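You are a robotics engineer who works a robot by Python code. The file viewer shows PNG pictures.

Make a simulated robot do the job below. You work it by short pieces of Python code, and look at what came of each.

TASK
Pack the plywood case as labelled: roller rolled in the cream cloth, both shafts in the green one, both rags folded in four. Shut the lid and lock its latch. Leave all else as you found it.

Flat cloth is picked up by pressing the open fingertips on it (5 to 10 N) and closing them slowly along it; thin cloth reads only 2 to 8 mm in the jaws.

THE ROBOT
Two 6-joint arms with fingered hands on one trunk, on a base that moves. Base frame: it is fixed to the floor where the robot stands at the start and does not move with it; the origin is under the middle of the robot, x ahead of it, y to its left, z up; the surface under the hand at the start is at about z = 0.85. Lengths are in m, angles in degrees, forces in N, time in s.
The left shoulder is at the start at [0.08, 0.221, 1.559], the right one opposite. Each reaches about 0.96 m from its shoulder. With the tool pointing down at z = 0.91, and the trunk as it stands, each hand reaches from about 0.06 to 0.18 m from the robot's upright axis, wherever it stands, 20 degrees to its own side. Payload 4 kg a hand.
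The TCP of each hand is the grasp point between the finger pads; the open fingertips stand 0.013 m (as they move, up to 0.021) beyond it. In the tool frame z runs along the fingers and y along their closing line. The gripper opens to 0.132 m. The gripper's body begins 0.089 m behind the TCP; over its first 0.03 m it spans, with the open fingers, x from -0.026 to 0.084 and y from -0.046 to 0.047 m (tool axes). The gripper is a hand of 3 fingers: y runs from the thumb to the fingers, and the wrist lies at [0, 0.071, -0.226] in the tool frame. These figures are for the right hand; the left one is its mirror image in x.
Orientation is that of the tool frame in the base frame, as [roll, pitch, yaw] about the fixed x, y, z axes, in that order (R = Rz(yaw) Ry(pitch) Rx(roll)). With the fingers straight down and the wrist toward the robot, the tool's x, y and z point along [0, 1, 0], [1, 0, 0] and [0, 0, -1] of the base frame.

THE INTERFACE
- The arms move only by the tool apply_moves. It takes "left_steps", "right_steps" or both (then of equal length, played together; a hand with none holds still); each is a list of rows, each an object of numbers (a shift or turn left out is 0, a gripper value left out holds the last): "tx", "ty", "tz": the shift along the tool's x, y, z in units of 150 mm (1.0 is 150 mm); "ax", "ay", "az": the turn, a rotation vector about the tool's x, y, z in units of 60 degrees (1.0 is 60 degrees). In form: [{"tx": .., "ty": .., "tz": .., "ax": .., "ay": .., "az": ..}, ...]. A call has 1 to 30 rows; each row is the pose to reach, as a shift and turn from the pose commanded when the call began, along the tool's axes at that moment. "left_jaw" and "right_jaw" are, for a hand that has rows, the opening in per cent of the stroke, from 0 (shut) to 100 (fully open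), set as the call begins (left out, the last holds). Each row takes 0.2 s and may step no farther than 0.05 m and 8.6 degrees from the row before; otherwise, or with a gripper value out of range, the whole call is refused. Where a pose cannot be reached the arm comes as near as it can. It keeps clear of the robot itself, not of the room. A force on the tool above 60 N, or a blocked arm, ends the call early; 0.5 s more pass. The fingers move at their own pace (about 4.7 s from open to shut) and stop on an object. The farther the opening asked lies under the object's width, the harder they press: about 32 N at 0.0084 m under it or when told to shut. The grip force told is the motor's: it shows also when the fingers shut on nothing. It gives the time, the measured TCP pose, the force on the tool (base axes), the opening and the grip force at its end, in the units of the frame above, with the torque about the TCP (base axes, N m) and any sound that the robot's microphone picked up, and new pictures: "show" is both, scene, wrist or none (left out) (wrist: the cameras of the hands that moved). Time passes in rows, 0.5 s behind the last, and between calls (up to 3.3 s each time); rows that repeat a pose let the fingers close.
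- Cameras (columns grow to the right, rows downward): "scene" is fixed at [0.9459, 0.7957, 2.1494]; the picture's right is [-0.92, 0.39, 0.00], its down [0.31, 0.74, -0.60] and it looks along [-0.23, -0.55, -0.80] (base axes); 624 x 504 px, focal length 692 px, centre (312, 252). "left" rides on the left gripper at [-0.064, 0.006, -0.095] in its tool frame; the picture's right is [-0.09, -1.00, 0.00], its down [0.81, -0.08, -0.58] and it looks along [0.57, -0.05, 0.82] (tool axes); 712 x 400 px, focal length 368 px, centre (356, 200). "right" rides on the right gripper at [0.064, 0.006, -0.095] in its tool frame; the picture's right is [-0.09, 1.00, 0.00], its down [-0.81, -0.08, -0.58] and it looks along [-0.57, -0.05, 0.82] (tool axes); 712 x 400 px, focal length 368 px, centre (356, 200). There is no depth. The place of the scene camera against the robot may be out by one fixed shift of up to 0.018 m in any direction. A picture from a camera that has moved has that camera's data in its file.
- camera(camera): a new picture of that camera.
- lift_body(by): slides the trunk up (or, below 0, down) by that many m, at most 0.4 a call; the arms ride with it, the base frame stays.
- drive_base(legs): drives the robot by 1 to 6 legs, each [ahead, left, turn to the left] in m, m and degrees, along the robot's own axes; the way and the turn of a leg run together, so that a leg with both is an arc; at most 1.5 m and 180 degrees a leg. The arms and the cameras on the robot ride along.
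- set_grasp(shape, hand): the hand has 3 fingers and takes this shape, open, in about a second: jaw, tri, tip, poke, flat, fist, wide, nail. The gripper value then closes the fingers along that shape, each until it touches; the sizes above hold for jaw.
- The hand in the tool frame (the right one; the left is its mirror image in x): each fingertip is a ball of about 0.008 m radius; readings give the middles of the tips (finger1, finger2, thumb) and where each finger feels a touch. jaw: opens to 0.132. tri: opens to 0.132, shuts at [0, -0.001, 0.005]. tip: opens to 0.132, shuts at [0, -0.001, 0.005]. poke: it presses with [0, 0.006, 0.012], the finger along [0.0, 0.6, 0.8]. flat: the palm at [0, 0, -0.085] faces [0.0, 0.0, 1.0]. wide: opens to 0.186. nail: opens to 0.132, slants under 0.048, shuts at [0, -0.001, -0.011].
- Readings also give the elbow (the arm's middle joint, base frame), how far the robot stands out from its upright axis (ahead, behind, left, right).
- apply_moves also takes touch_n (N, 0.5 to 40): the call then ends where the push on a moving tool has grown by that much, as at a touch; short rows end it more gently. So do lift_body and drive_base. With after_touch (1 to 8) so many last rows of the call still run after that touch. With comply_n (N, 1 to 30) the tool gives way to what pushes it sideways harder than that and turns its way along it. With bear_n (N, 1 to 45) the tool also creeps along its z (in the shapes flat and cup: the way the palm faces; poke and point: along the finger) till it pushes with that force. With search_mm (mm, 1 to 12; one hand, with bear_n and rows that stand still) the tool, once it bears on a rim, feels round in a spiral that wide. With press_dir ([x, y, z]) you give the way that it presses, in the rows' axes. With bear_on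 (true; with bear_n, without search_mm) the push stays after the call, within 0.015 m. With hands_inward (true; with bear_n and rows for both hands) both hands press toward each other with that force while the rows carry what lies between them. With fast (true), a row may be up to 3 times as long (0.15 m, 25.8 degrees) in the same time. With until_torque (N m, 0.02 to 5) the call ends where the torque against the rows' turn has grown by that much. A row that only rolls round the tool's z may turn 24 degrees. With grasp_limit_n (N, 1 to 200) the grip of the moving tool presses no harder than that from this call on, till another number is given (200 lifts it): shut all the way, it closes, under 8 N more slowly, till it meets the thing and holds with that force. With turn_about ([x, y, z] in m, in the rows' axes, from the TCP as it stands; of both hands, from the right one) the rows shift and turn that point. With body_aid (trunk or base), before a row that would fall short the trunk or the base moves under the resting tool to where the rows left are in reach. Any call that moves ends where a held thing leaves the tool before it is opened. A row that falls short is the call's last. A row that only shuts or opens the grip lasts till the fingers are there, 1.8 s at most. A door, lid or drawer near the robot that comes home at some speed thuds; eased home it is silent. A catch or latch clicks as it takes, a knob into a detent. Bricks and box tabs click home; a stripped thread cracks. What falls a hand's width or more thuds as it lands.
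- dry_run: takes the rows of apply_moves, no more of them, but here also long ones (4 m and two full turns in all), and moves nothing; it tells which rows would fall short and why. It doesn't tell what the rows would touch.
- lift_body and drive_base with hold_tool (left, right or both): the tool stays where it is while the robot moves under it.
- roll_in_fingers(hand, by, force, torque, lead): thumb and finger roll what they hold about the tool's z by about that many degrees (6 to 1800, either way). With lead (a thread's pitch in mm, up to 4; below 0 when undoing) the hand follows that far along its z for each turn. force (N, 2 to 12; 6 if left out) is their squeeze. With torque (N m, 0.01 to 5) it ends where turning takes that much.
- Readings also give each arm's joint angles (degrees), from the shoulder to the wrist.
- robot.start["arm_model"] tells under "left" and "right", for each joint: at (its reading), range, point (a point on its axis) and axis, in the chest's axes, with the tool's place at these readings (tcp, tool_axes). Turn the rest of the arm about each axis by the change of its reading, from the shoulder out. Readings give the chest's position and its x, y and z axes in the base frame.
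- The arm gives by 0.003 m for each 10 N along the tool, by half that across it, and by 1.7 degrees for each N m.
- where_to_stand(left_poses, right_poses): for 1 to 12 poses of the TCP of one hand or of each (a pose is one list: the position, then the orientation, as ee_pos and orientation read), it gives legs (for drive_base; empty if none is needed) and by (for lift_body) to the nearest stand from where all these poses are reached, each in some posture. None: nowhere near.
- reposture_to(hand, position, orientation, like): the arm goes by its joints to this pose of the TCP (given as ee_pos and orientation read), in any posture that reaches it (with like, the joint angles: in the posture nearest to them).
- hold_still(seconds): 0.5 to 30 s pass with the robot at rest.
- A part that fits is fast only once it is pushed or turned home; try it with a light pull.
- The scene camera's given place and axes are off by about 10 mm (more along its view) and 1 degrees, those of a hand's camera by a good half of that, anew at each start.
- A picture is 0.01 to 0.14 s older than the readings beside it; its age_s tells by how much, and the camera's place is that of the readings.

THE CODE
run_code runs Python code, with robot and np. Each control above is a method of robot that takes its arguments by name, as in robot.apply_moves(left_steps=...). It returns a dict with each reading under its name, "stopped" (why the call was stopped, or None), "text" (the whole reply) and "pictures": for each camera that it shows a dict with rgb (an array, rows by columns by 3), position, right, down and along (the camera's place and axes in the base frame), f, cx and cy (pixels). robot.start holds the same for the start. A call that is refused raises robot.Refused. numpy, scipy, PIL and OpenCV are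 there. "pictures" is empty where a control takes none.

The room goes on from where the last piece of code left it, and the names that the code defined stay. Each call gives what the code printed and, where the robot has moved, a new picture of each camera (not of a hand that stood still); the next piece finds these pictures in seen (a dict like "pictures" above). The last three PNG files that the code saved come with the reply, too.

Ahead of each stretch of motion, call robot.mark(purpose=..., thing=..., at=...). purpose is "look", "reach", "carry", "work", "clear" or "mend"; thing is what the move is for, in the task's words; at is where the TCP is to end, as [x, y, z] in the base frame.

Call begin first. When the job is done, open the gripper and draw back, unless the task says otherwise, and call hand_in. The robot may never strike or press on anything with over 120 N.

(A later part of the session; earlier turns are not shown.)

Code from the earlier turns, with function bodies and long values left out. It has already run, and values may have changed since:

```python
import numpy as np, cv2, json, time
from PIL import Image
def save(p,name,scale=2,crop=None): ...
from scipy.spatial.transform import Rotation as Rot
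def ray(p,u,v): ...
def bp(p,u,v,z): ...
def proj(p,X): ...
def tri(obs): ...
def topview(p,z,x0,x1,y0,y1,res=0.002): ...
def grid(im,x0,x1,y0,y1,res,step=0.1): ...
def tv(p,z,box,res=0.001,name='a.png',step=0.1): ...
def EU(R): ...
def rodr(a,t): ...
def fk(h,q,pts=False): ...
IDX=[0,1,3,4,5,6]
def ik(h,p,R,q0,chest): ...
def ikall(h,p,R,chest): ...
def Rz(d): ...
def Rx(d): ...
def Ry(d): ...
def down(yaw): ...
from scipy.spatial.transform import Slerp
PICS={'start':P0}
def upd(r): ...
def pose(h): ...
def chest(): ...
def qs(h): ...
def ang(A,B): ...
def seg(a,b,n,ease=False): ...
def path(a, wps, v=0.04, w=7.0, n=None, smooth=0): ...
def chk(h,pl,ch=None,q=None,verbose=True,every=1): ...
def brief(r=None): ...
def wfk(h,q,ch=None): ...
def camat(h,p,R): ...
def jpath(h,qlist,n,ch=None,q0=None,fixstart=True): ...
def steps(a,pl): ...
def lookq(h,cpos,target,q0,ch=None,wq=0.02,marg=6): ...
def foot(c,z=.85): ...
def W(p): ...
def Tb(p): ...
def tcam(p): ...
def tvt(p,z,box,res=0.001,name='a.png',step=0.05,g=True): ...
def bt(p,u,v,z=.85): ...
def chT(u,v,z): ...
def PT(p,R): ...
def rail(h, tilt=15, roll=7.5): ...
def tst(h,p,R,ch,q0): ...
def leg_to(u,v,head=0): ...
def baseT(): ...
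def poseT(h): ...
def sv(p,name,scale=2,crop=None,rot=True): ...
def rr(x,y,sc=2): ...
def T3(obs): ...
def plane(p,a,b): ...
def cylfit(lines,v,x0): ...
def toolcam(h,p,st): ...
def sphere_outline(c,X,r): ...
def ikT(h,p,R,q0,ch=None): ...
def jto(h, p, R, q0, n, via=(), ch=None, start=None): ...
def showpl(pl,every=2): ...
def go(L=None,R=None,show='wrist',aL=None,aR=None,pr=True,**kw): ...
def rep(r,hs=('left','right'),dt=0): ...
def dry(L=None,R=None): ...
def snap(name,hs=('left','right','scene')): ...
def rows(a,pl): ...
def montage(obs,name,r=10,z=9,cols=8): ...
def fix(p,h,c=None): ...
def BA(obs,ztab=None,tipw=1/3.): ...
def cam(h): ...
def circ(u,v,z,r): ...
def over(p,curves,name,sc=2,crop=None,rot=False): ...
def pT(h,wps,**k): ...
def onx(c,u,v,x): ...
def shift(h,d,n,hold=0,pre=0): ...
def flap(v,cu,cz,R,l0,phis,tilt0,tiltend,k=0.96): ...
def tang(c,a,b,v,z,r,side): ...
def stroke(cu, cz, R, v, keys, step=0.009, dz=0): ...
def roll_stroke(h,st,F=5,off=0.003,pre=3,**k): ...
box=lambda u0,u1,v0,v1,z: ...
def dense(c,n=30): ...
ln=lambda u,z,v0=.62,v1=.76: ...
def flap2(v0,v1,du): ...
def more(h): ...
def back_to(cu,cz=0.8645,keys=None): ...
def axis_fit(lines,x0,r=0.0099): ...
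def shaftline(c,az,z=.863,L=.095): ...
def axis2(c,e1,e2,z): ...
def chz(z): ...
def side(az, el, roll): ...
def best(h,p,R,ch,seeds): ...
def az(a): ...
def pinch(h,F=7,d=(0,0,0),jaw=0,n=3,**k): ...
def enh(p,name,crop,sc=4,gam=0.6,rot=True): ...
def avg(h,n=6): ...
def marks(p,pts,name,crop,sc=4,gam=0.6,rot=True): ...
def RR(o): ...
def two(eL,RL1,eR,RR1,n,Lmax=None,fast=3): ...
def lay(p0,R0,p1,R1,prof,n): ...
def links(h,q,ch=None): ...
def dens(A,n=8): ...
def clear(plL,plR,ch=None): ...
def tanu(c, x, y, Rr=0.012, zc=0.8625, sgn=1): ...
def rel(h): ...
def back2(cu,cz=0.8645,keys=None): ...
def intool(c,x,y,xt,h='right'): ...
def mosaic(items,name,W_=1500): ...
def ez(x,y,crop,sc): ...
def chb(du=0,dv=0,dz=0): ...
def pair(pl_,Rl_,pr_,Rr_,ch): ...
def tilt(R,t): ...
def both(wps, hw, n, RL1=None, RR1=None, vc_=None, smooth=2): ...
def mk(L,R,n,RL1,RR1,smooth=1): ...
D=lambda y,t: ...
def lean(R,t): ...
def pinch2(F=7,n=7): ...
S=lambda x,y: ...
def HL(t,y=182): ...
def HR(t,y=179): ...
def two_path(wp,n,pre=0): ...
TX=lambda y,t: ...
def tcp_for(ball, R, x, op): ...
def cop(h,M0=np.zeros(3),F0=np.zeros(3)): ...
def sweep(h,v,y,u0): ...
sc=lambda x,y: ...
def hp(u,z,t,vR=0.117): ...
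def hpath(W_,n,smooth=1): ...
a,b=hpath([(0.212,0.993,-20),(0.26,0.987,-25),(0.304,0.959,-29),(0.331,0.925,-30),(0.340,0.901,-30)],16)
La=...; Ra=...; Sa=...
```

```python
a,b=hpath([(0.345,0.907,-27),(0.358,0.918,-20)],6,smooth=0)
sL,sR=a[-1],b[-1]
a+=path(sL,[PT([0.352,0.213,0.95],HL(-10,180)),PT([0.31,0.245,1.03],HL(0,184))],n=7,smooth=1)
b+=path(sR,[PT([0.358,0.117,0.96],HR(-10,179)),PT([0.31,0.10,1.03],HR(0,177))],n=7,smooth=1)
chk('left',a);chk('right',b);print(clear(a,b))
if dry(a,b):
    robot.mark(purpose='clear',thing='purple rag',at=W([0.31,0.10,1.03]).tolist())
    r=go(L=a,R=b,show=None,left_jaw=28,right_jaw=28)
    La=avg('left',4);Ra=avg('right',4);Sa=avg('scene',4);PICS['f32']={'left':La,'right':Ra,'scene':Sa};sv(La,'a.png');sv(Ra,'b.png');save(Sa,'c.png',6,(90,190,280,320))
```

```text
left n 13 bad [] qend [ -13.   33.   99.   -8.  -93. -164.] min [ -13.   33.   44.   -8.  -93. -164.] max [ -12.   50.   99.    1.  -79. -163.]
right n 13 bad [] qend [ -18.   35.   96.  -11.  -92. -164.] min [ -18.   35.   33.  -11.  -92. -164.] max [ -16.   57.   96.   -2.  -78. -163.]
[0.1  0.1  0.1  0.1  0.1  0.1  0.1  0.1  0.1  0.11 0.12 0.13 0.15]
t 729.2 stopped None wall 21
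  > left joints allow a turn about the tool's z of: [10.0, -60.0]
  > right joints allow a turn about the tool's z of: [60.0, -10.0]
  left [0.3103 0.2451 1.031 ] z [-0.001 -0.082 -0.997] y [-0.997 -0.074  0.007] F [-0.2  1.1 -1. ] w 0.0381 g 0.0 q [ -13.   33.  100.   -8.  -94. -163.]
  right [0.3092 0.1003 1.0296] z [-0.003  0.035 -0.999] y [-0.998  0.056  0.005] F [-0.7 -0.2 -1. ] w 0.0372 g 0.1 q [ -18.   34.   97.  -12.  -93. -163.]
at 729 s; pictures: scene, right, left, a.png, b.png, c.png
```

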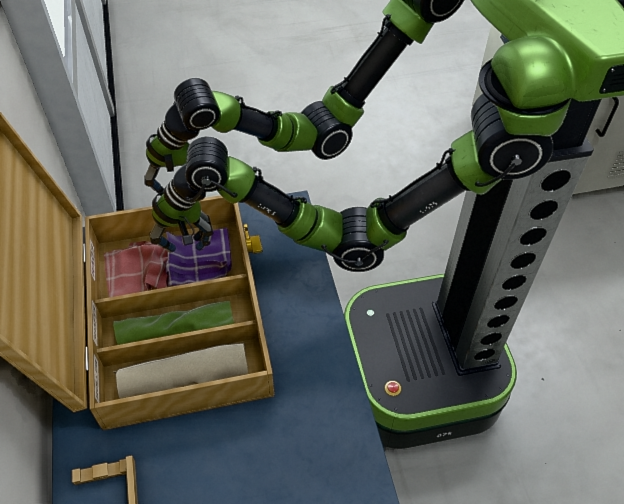

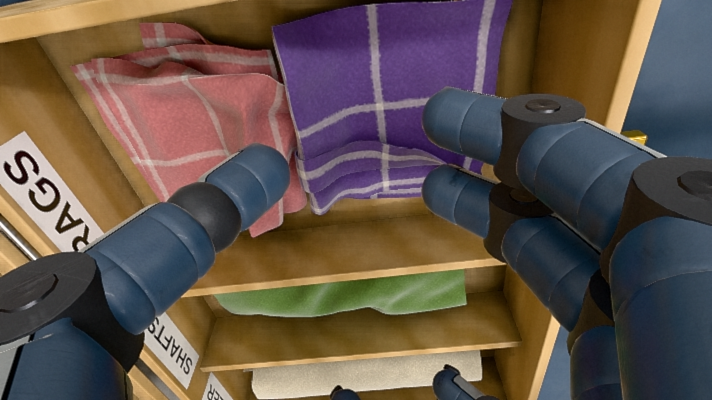

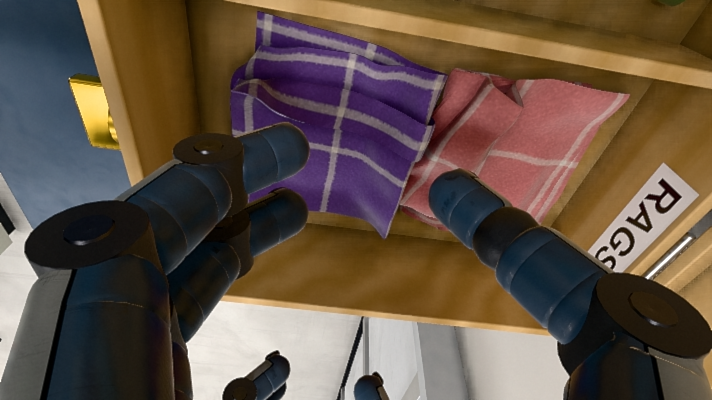

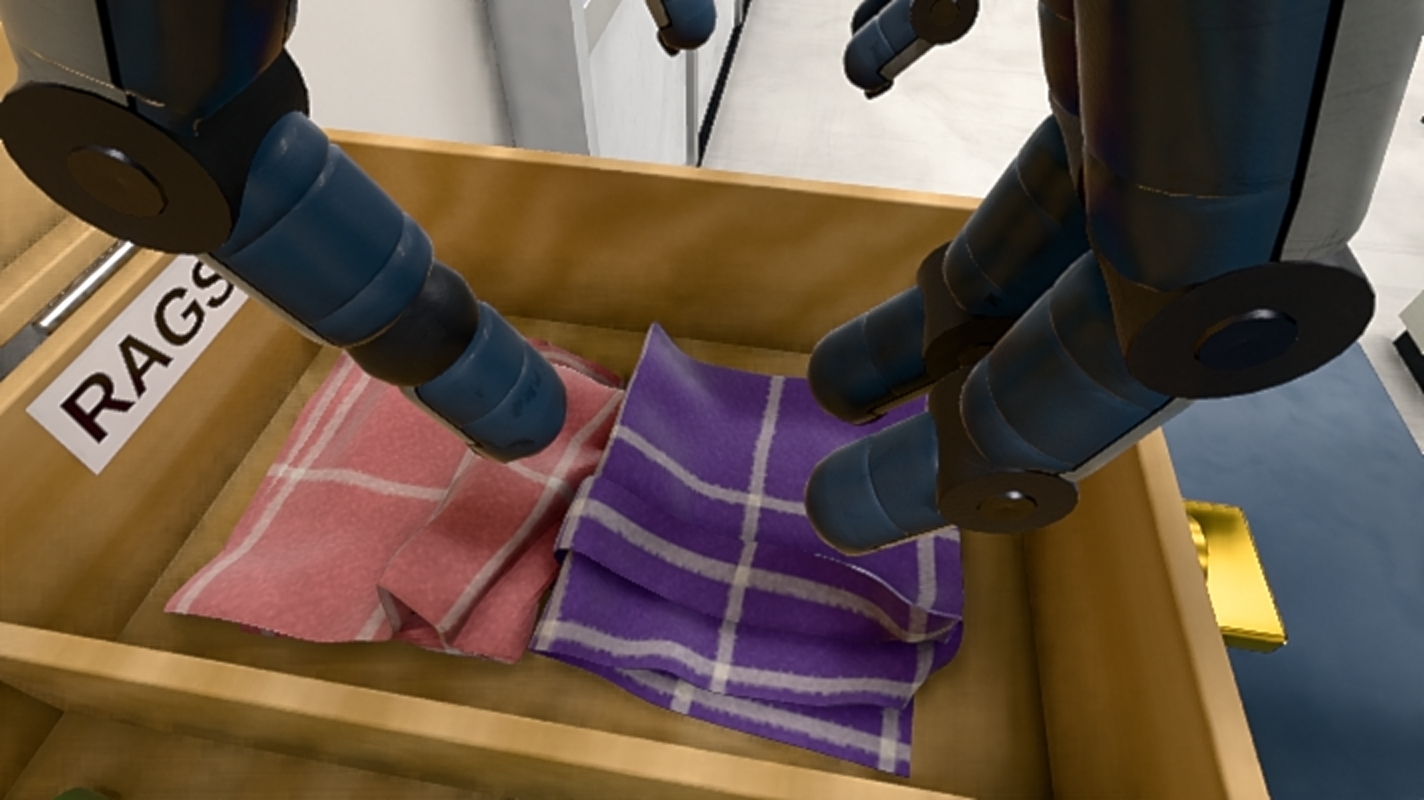

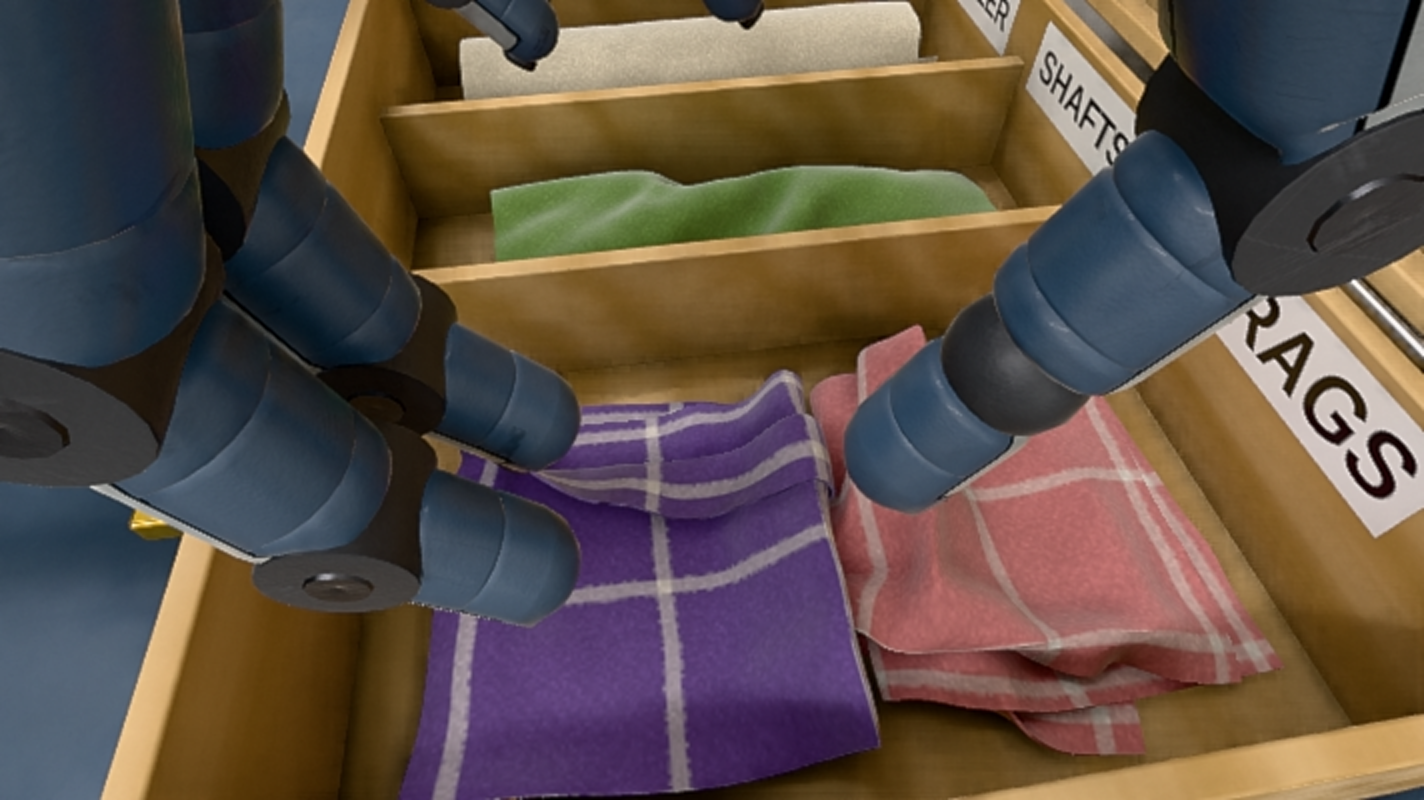

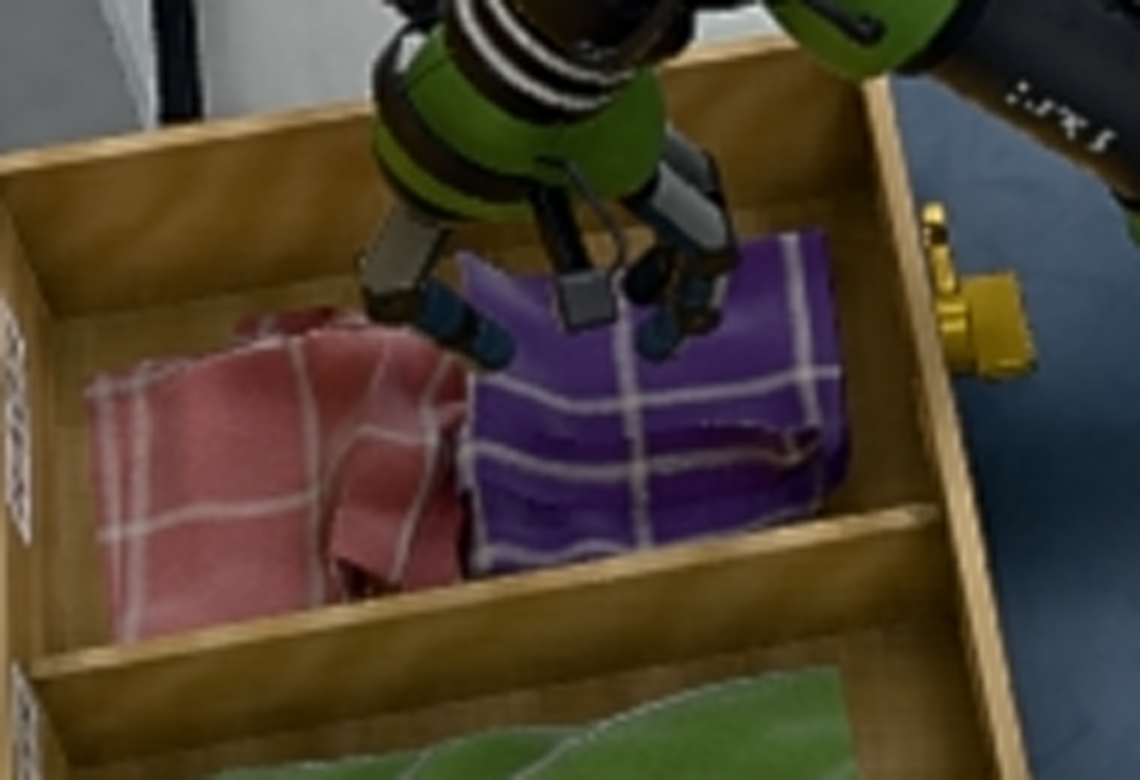

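```python
La=avg('left',10);Ra=avg('right',10);Sa=avg('scene',10);PICS['f32']={'left':La,'right':Ra,'scene':Sa}
box=(0.19,0.53,0.05,0.28)
i1=tvt(La,0.866,box,0.0004,None,step=0.05);i2=tvt(Ra,0.866,box,0.0004,None,step=0.05)
Image.fromarray(np.hstack([i1,i2])).save('a.png')
enh(La,'b.png',(70,150,330,350),5,gam=0.8);enh(Ra,'c.png',(390,150,660,390),5,gam=0.8)
```

```text
at 729 s; pictures: a.png, b.png, c.png
```

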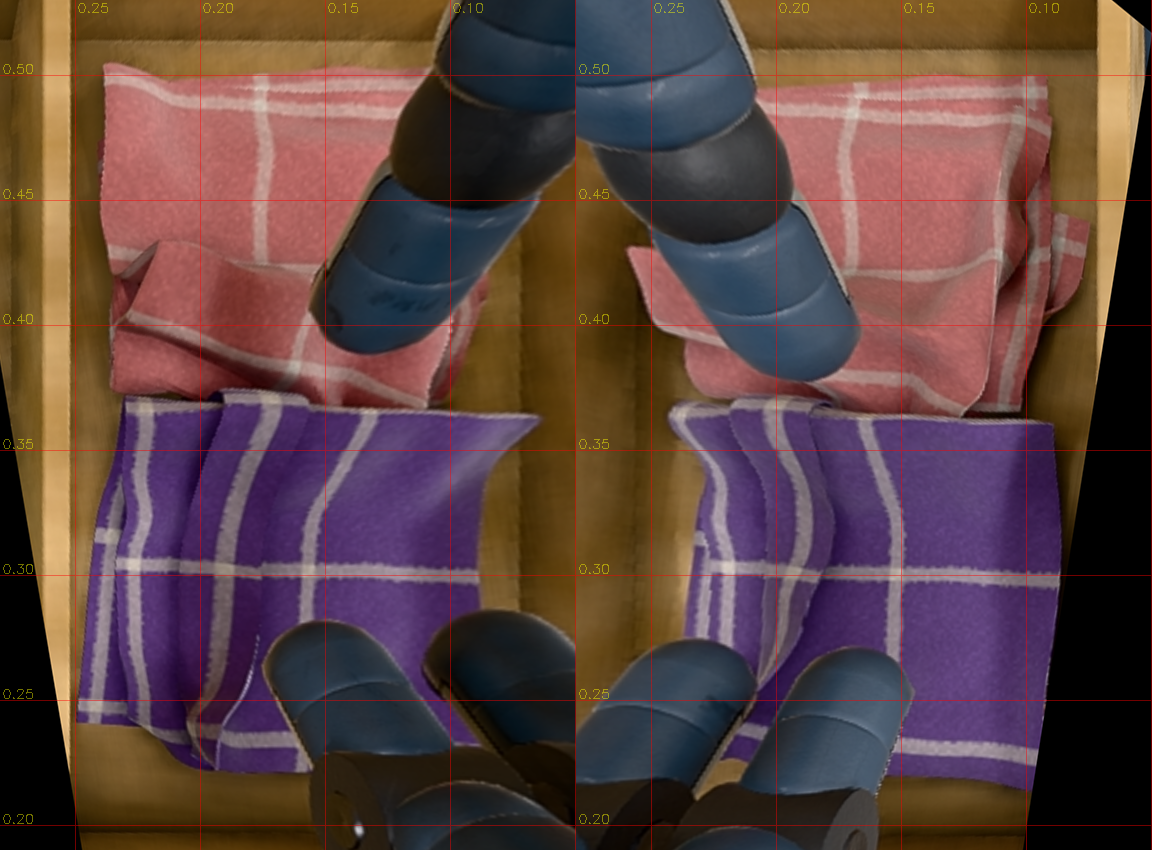

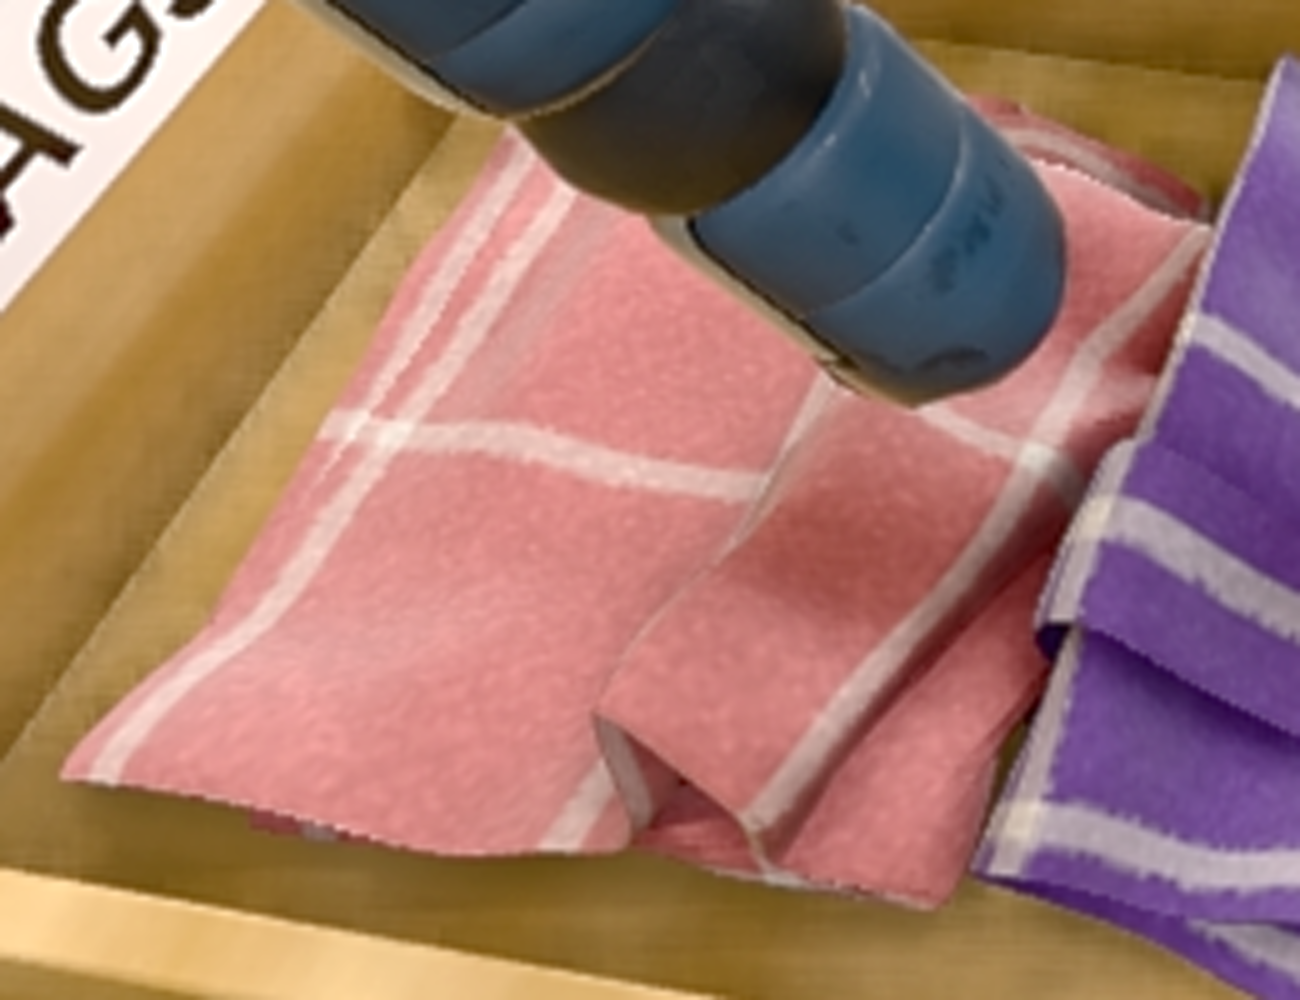

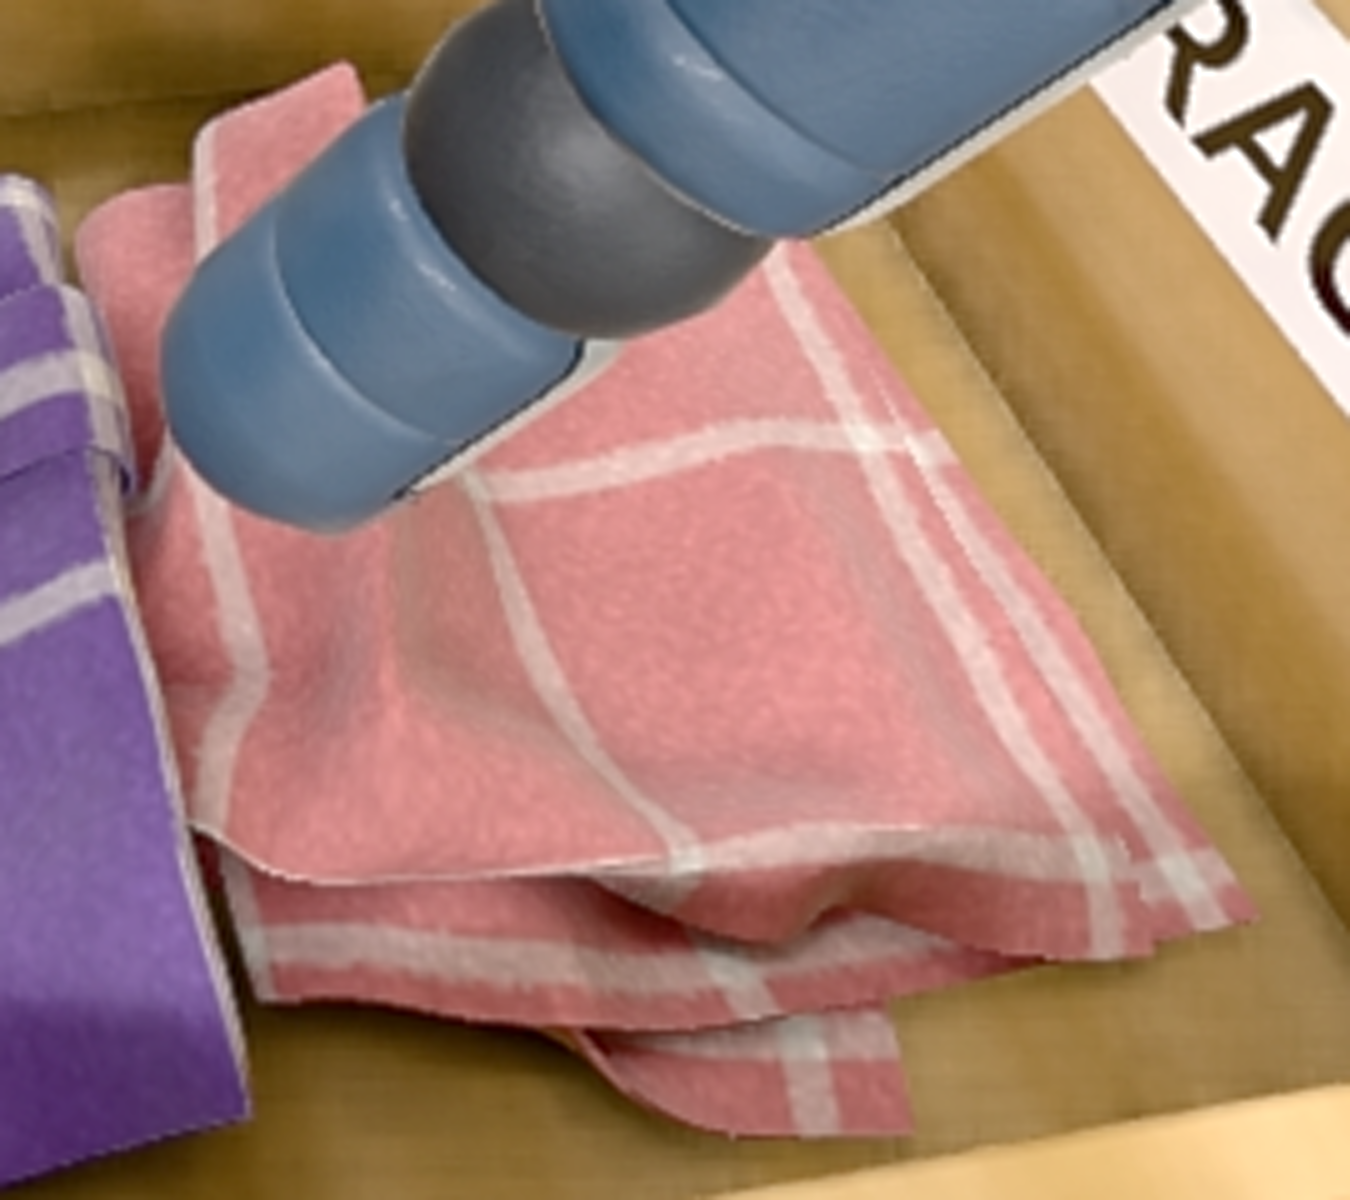

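```python
cL=(70,150,330,350);cR=(390,150,660,390)
for n,a_,b_ in [('ridge tip',(597,715),(347,63)),('stripe tip',(755,825),(205,135)),('X mid',(1037,465),(190,470)),('end X',(392,437),(862,437)),('top free',(1205,230),(205,825)),('purple fold r',(1285,58),(250,1115)),('purple fold l',(1010,830),(25,185)),('purple hem',(1095,515),(92,370))]:
    print(n,T3([(La,*ez(*a_,cL,5)),(Ra,*ez(*b_,cR,5))]))
```

```text
ridge tip (array([0.4135, 0.2305, 0.9008]), [array([-1.7, -0.5]), array([-1.3,  0.6])])
stripe tip (array([0.3952, 0.2344, 0.8826]), [array([-2.7, -0.8]), array([-2.1,  0.8])])
X mid (array([0.3758, 0.1731, 0.8812]), [array([-2.6, -0.8]), array([-2.7,  0.9])])
end X (array([0.4908, 0.1736, 0.8604]), [array([-2.2, -0.9]), array([-2.2,  0.9])])
top free (array([0.3629, 0.1218, 0.8802]), [array([-1.7, -0.5]), array([-2.2,  0.6])])
purple fold r (array([0.3565, 0.086 , 0.8877]), [array([-1.5, -0.4]), array([-2.4,  0.6])])
purple fold l (array([0.3628, 0.229 , 0.8816]), [array([-1.8, -0.4]), array([-1.5,  0.5])])
purple hem (array([0.3623, 0.1858, 0.8913]), [array([-1.8, -0.5]), array([-1.8,  0.5])])
at 729 s; pictures: none, as the robot has not moved
```

```python
for du,dz in [(0,0),(0,-0.06),(0.03,0)]:
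    ch=chb(du,0,dz)
    for p_,t in [([0.445,0.208,0.879],0),([0.445,0.208,0.879],-3),([0.412,0.208,0.879],-3),([0.30,0.165,0.878],0)]:
        q,e=ikT('left',p_,D(180,t),qs('left'),ch);print(du,dz,p_,t,np.round(q[IDX]),round(e,1))
print(chest()[0],links('left',qs('left'),chest()))
F=(0,0,712,400)
save(Sa,'a.png',4,(0,90,140,440))
```

```text
0 0 [0.445, 0.208, 0.879] 0 [ -14.   51.   39.  -13.  -52. -160.] 0.0
0 0 [0.445, 0.208, 0.879] -3 [ -14.   55.   31.  -12.  -51. -161.] 0.0
0 0 [0.412, 0.208, 0.879] -3 [ -15.   45.   50.  -11.  -60. -162.] 0.0
0 0 [0.3, 0.165, 0.878] 0 [ -23.   26.   83.  -16.  -72. -156.] 0.0
0 -0.06 [0.445, 0.208, 0.879] 0 [ -14.   51.   49.  -11.  -62. -163.] 0.0
0 -0.06 [0.445, 0.208, 0.879] -3 [ -14.   54.   44.  -10.  -62. -163.] 0.0
0 -0.06 [0.412, 0.208, 0.879] -3 [ -15.   46.   59.  -10.  -69. -164.] 0.0
0 -0.06 [0.3, 0.165, 0.878] 0 [ -23.   29.   89.  -15.  -80. -159.] 0.0
0.03 0 [0.445, 0.208, 0.879] 0 [ -15.   43.   53.  -12.  -58. -161.] 0.0
0.03 0 [0.445, 0.208, 0.879] -3 [ -15.   46.   49.  -11.  -60. -162.] 0.0
0.03 0 [0.412, 0.208, 0.879] -3 [ -16.   39.   62.  -11.  -65. -162.] 0.0
0.03 0 [0.3, 0.165, 0.878] 0 [ -24.   22.   89.  -17.  -75. -156.] 0.0
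[ 0.1846 -0.0475  1.3485] [[-0.2604  0.3816  1.3486]
 [-0.0333  0.325   1.0531]
 [ 0.2345  0.2583  1.2585]
 [ 0.3054  0.2548  1.1531]
 [ 0.3057  0.2449  1.0335]]
at 729 s; pictures: a.png
```

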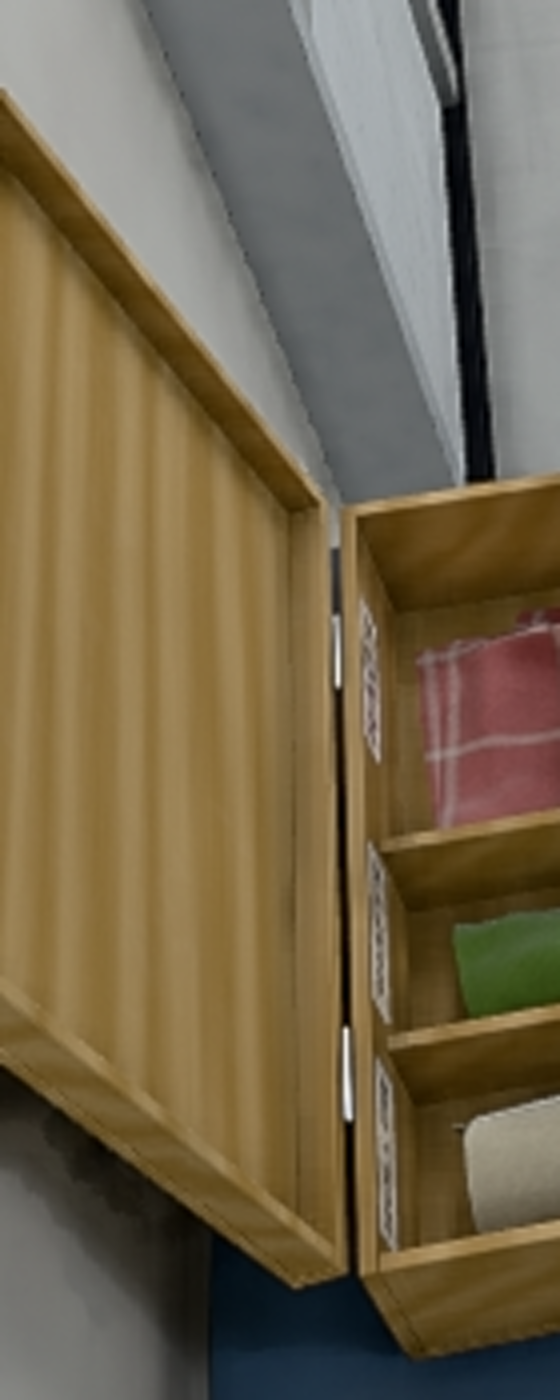

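```python
t1=np.array([0.302,0.165,0.881]);R1=down(180)
a=pT('left',[([0.304,0.185,0.98],R1),(t1+[0,0,0.03],R1),(t1,R1)],n=10,smooth=1)
b=pT('right',[([0.22,0.02,1.06],D(172,10)),([0.12,-0.03,1.06],D(165,20))],n=7,smooth=1);b+=[b[-1]]*3
chk('left',a);chk('right',b);print(clear(a,b))
if dry(a,b):
    robot.mark(purpose='reach',thing='purple rag',at=W(t1).tolist())
    go(L=a,R=b,left_jaw=50,show=None)
    robot.mark(purpose='work',thing='purple rag',at=W(t1+[-0.016,0,0]).tolist())
    go(L=[pose('left')]*4,bear_n=3,show=None)
    La=avg('left',3);sv(La,'a.png')
```

```text
left n 10 bad [] qend [ -23.   27.   83.  -16.  -72. -156.] min [ -23.   27.   83.  -16.  -91. -163.] max [ -15.   32.   98.   -9.  -72. -156.]
right n 10 bad [] qend [ -12.    1.  148.  -19.  -92. -163.] min [ -17.    1.  104.  -19.  -97. -166.] max [ -12.   31.  148.  -13.  -92. -163.]
[0.16 0.17 0.18 0.19 0.2  0.22 0.24 0.23 0.23 0.23]
right hand would fall short: row 7, 8, 9, 10 (row 7: joint 3 at its end (1 is at the shoulder); short by 0.011 m and 1.0 degrees; the last pose is in reach with the trunk moved by 0.05 m; with body_aid the robot looks for a place from which the rows are in reach)
left fingertips at the last pose, as now bent (base frame): [[0.791, -0.142, 0.876], [0.787, -0.166, 0.876], [0.843, -0.164, 0.877]]
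right fingertips at the last pose, as now bent (base frame): [[0.578, -0.319, 1.046], [0.587, -0.297, 1.048], [0.628, -0.33, 1.066]]
at 729 s; pictures: scene
```

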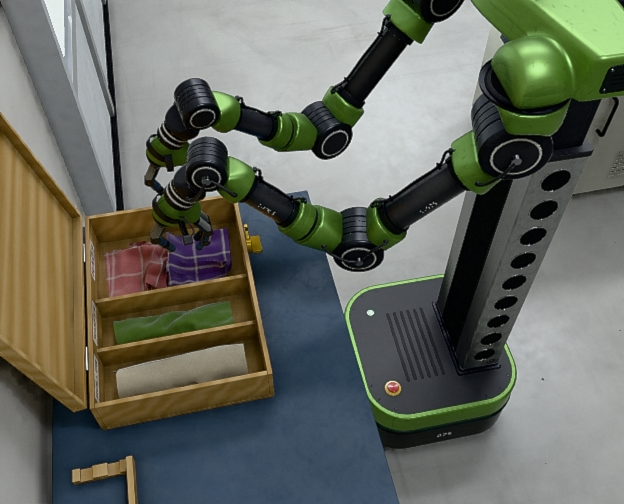

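```python
b=pT('right',[([0.24,0.01,1.05],D(172,8)),([0.17,-0.07,1.05],D(165,15))],n=7,smooth=1);b+=[b[-1]]*3
chk('right',b);print(clear(a,b))
if dry(a,b):
    robot.mark(purpose='reach',thing='purple rag',at=W(t1).tolist())
    go(L=a,R=b,left_jaw=50,show=None)
    robot.mark(purpose='work',thing='purple rag',at=W(t1+[-0.016,0,0]).tolist())
    go(L=[pose('left')]*5,bear_n=3,show=None)
    La=avg('left',3);sv(La,'a.png')
```

```text
right n 10 bad [] qend [  -3.    9.  138.  -11.  -93. -168.] min [ -17.    9.  103.  -13.  -96. -168.] max [  -3.   31.  138.  -11.  -93. -164.]
[0.16 0.17 0.18 0.19 0.21 0.23 0.26 0.25 0.25 0.25]
t 732.6 stopped None wall 15
  > left joints allow a turn about the tool's z of: [10.0, -90.0]
  > right joints allow a turn about the tool's z of: [50.0, 0.0]
  left [0.3025 0.1643 0.8811] z [-0.002 -0.005 -1.   ] y [-1.    -0.002  0.002] F [-0.2  0.3 -0.6] w 0.0651 g 0.0 q [ -23.   26.   84.  -16.  -73. -156.]
  right [ 0.1715 -0.0707  1.0505] z [ 0.256 -0.003 -0.967] y [-0.934  0.258 -0.248] F [-1.6  0.1 -1.6] w 0.0372 g 0.1 q [  -3.    9.  138.  -11.  -94. -168.]
t 733.9 stopped None wall 11
  > left_mean force: [0.14, 0.71, 0.8]
  > right_mean force: [-1.63, 0.27, -1.55]
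  > left joints allow a turn about the tool's z of: [10.0, -100.0]
  left [0.3025 0.1642 0.8768] z [ 0.    -0.005 -1.   ] y [-1.    -0.002  0.   ] F [0.2 1.2 4.2] w 0.0654 g 0.1 q [ -23.   26.   83.  -16.  -72. -156.]
at 734 s; pictures: scene, right, left, a.png
```

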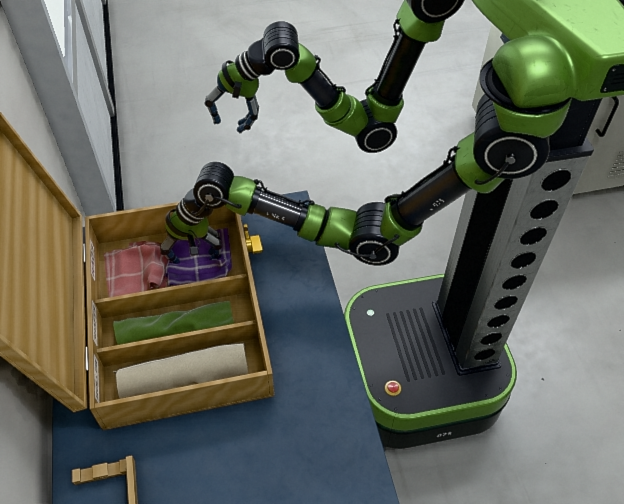

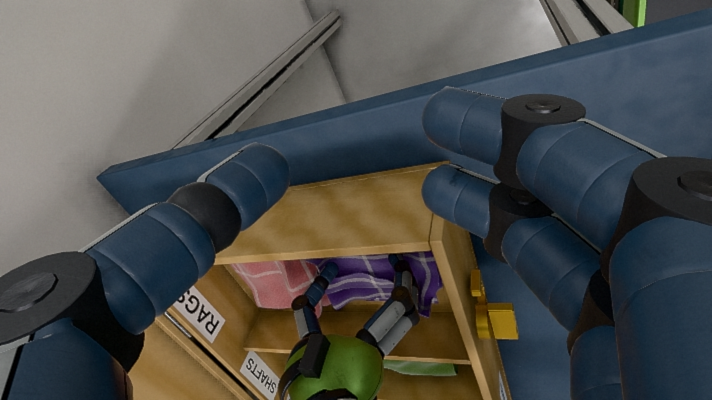

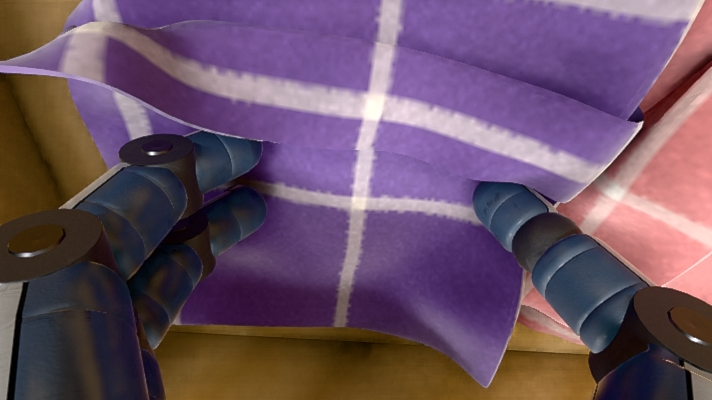

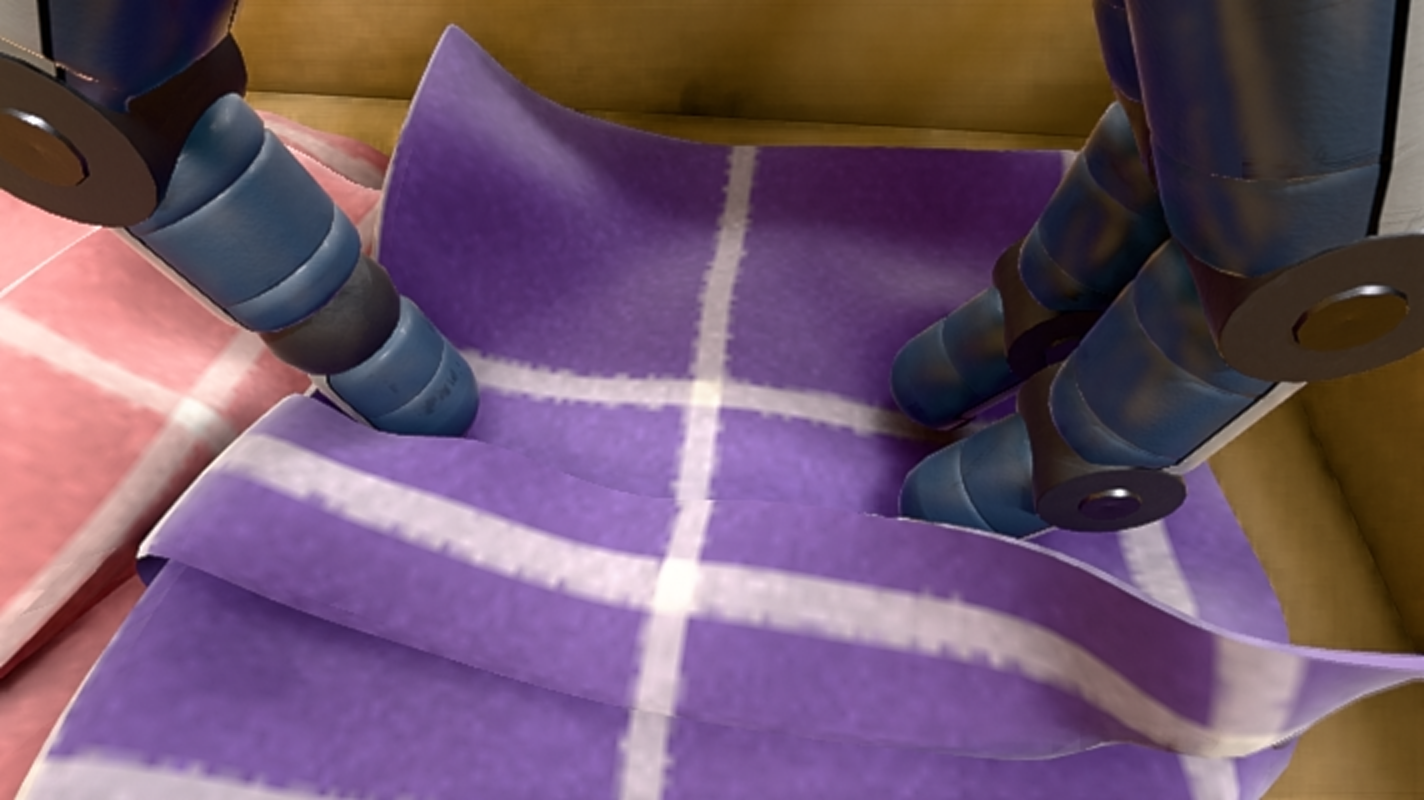

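```python
go(L=shift('left',[-0.016,0,0],4),bear_n=3,show=None)
p,R=poseT('left')
t2=np.array([0.440,0.208,0.925])
a=pT('left',[(p+[0,-0.004,0.045],R),([0.36,0.19,0.95],R1),(t2,R1)],n=10,smooth=1)
chk('left',a)
robot.mark(purpose='reach',thing='pink rag',at=W(t2).tolist())
go(L=a,left_jaw=10,show=None)
La=avg('left',6);Ra=avg('right',6);Sa=avg('scene',6);PICS['f33']={'left':La,'right':Ra,'scene':Sa};sv(La,'a.png');save(Sa,'b.png',6,(90,190,280,320))
```

```text
t 735.4 stopped None wall 13
  > left joints allow a turn about the tool's z of: [10.0, -90.0]
  left [0.2871 0.1638 0.877 ] z [-0.002 -0.005 -1.   ] y [-1.     0.     0.002] F [1.  1.  2.7] w 0.066 g 0.1 q [ -24.   24.   86.  -16.  -73. -156.]
left n 10 bad [] qend [ -14.   50.   49.  -11.  -60. -163.] min [ -23.   26.   49.  -16.  -79. -163.] max [ -14.   50.   88.  -11.  -60. -157.]
t 738.0 stopped None wall 14
  > left joints allow a turn about the tool's z of: [0.0, -50.0]
  left [0.4393 0.2079 0.9242] z [ 0.     0.003 -1.   ] y [-1. -0. -0.] F [-0.4  0.9 -1.1] w 0.0143 g 0.1 q [ -14.   48.   52.  -11.  -62. -163.]
at 738 s; pictures: scene, left, a.png, b.png
```

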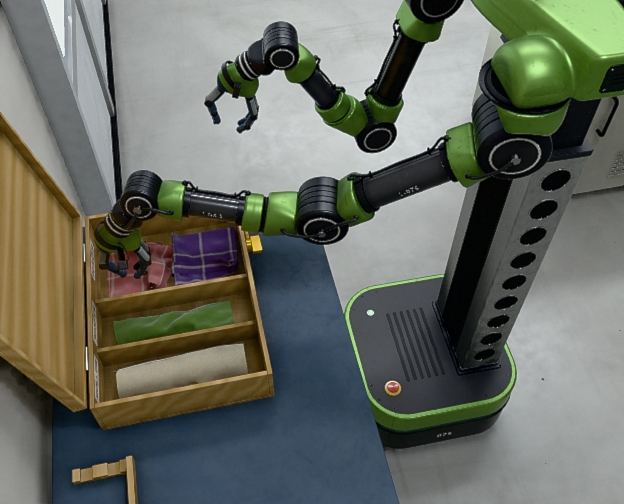

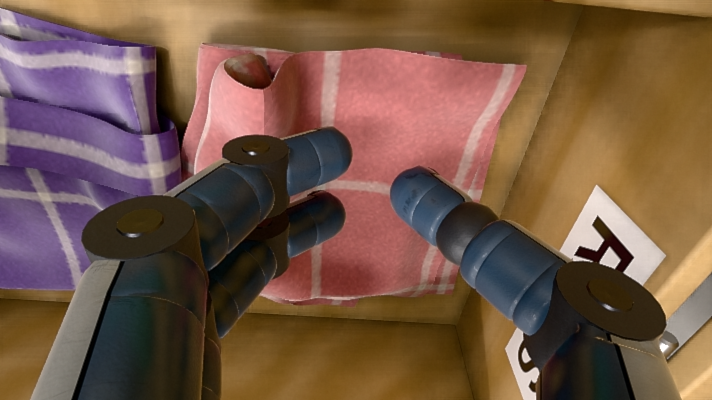

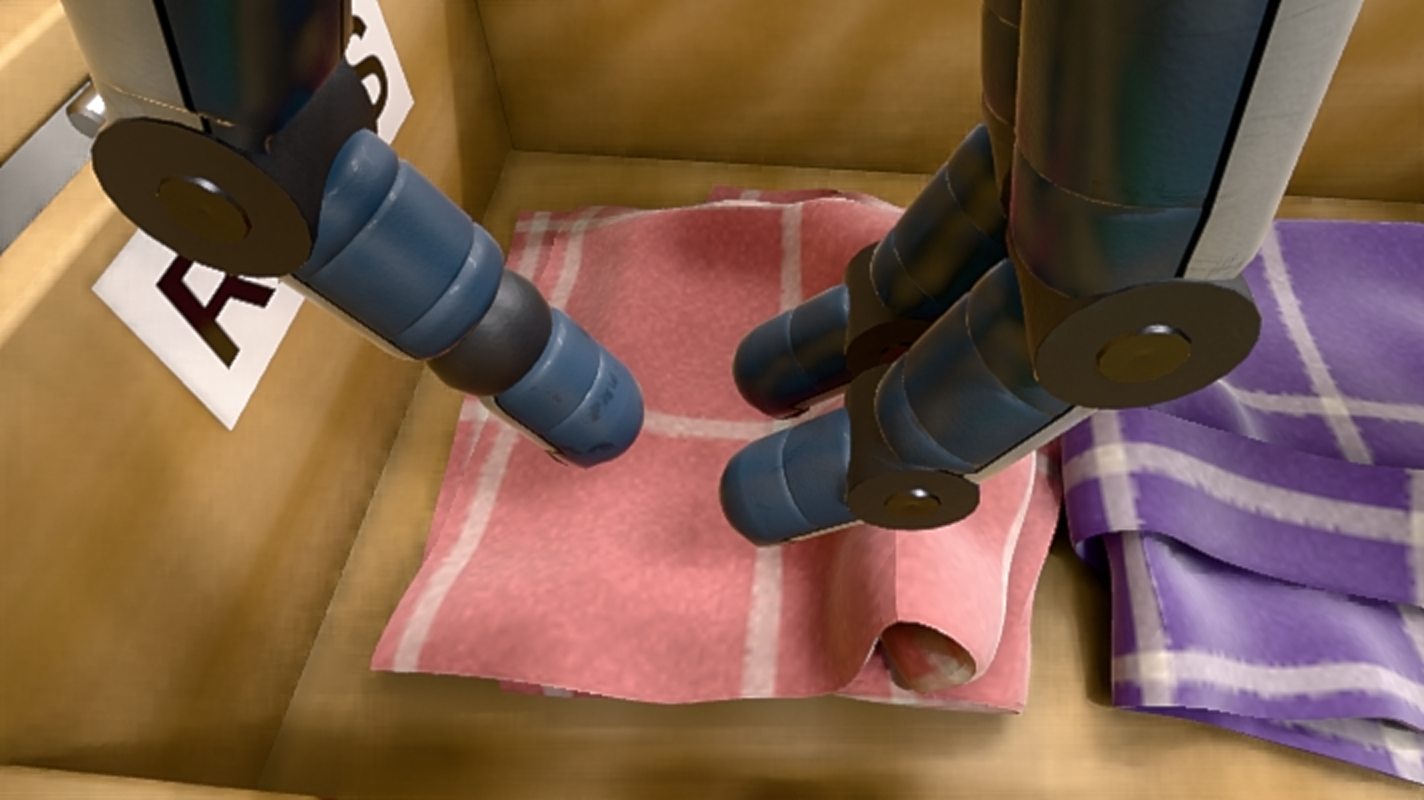

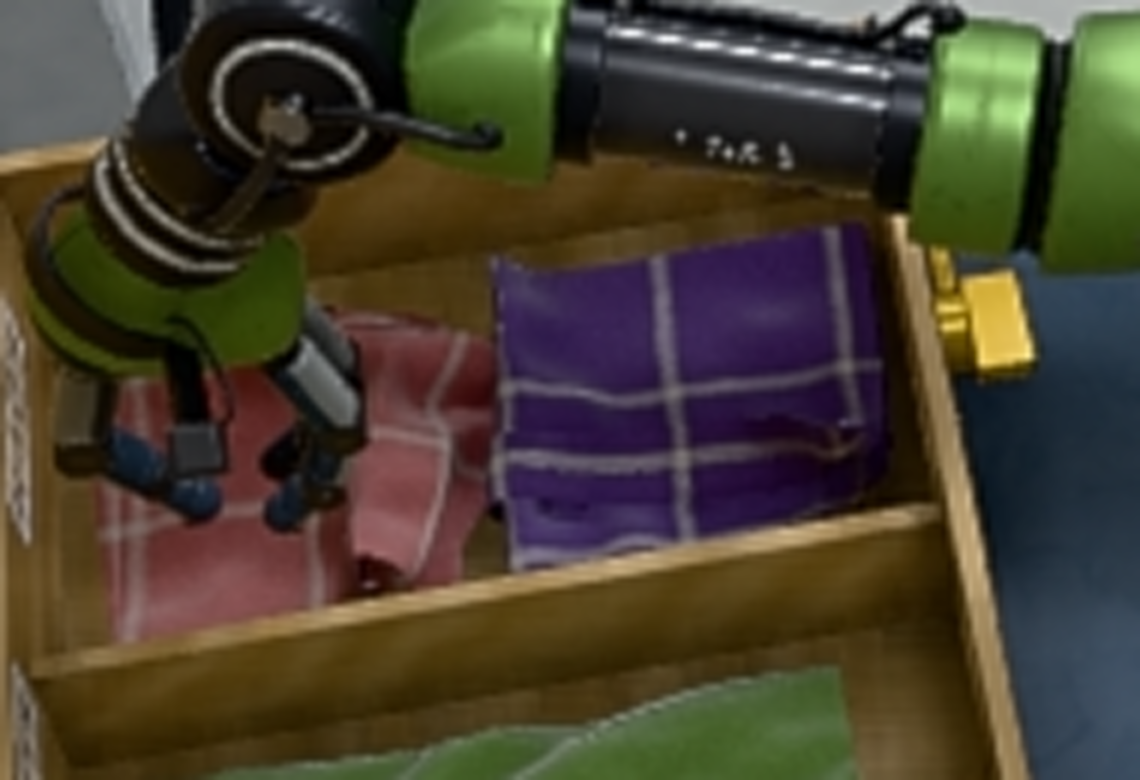

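```python
t3=np.array([0.447,0.208,0.880]);R3=D(180,-2)
a=pT('left',[(t3+[0,0,0.025],R3),(t3,R3)],n=5);chk('left',a)
if dry(a,None):
    robot.mark(purpose='work',thing='pink rag',at=W(t3+[-0.032,0,0]).tolist())
    go(L=a,show=None,touch_n=5)
    go(L=[pose('left')]*5,bear_n=3,show=None)
    La=avg('left',3);sv(La,'a.png')
```

```text
left n 5 bad [] qend [ -14.   55.   32.  -12.  -50. -160.] min [ -14.   51.   32.  -12.  -59. -162.] max [ -14.   55.   45.  -11.  -50. -160.]
t 740.3 stopped None wall 5
  > left joints allow a turn about the tool's z of: [0.0, -20.0]
  left [0.4473 0.208  0.8787] z [-0.03   0.002 -1.   ] y [-1.     0.002  0.03 ] F [ 0.2 -0.6 -0.2] w 0.0143 g 0.0 q [ -14.   53.   36.  -12.  -52. -161.]
t 741.8 stopped None wall 7
  > left_mean force: [-0.27, -0.29, 2.01]
  > right_mean force: [-1.82, 0.26, -2.06]
  > left joints allow a turn about the tool's z of: [0.0, -20.0]
  left [0.4478 0.2082 0.8776] z [-0.026  0.002 -1.   ] y [-1.     0.002  0.026] F [-0.3 -0.2  3.6] w 0.0127 g 0.0 q [ -14.   53.   36.  -12.  -52. -161.]
at 742 s; pictures: scene, left, a.png
```

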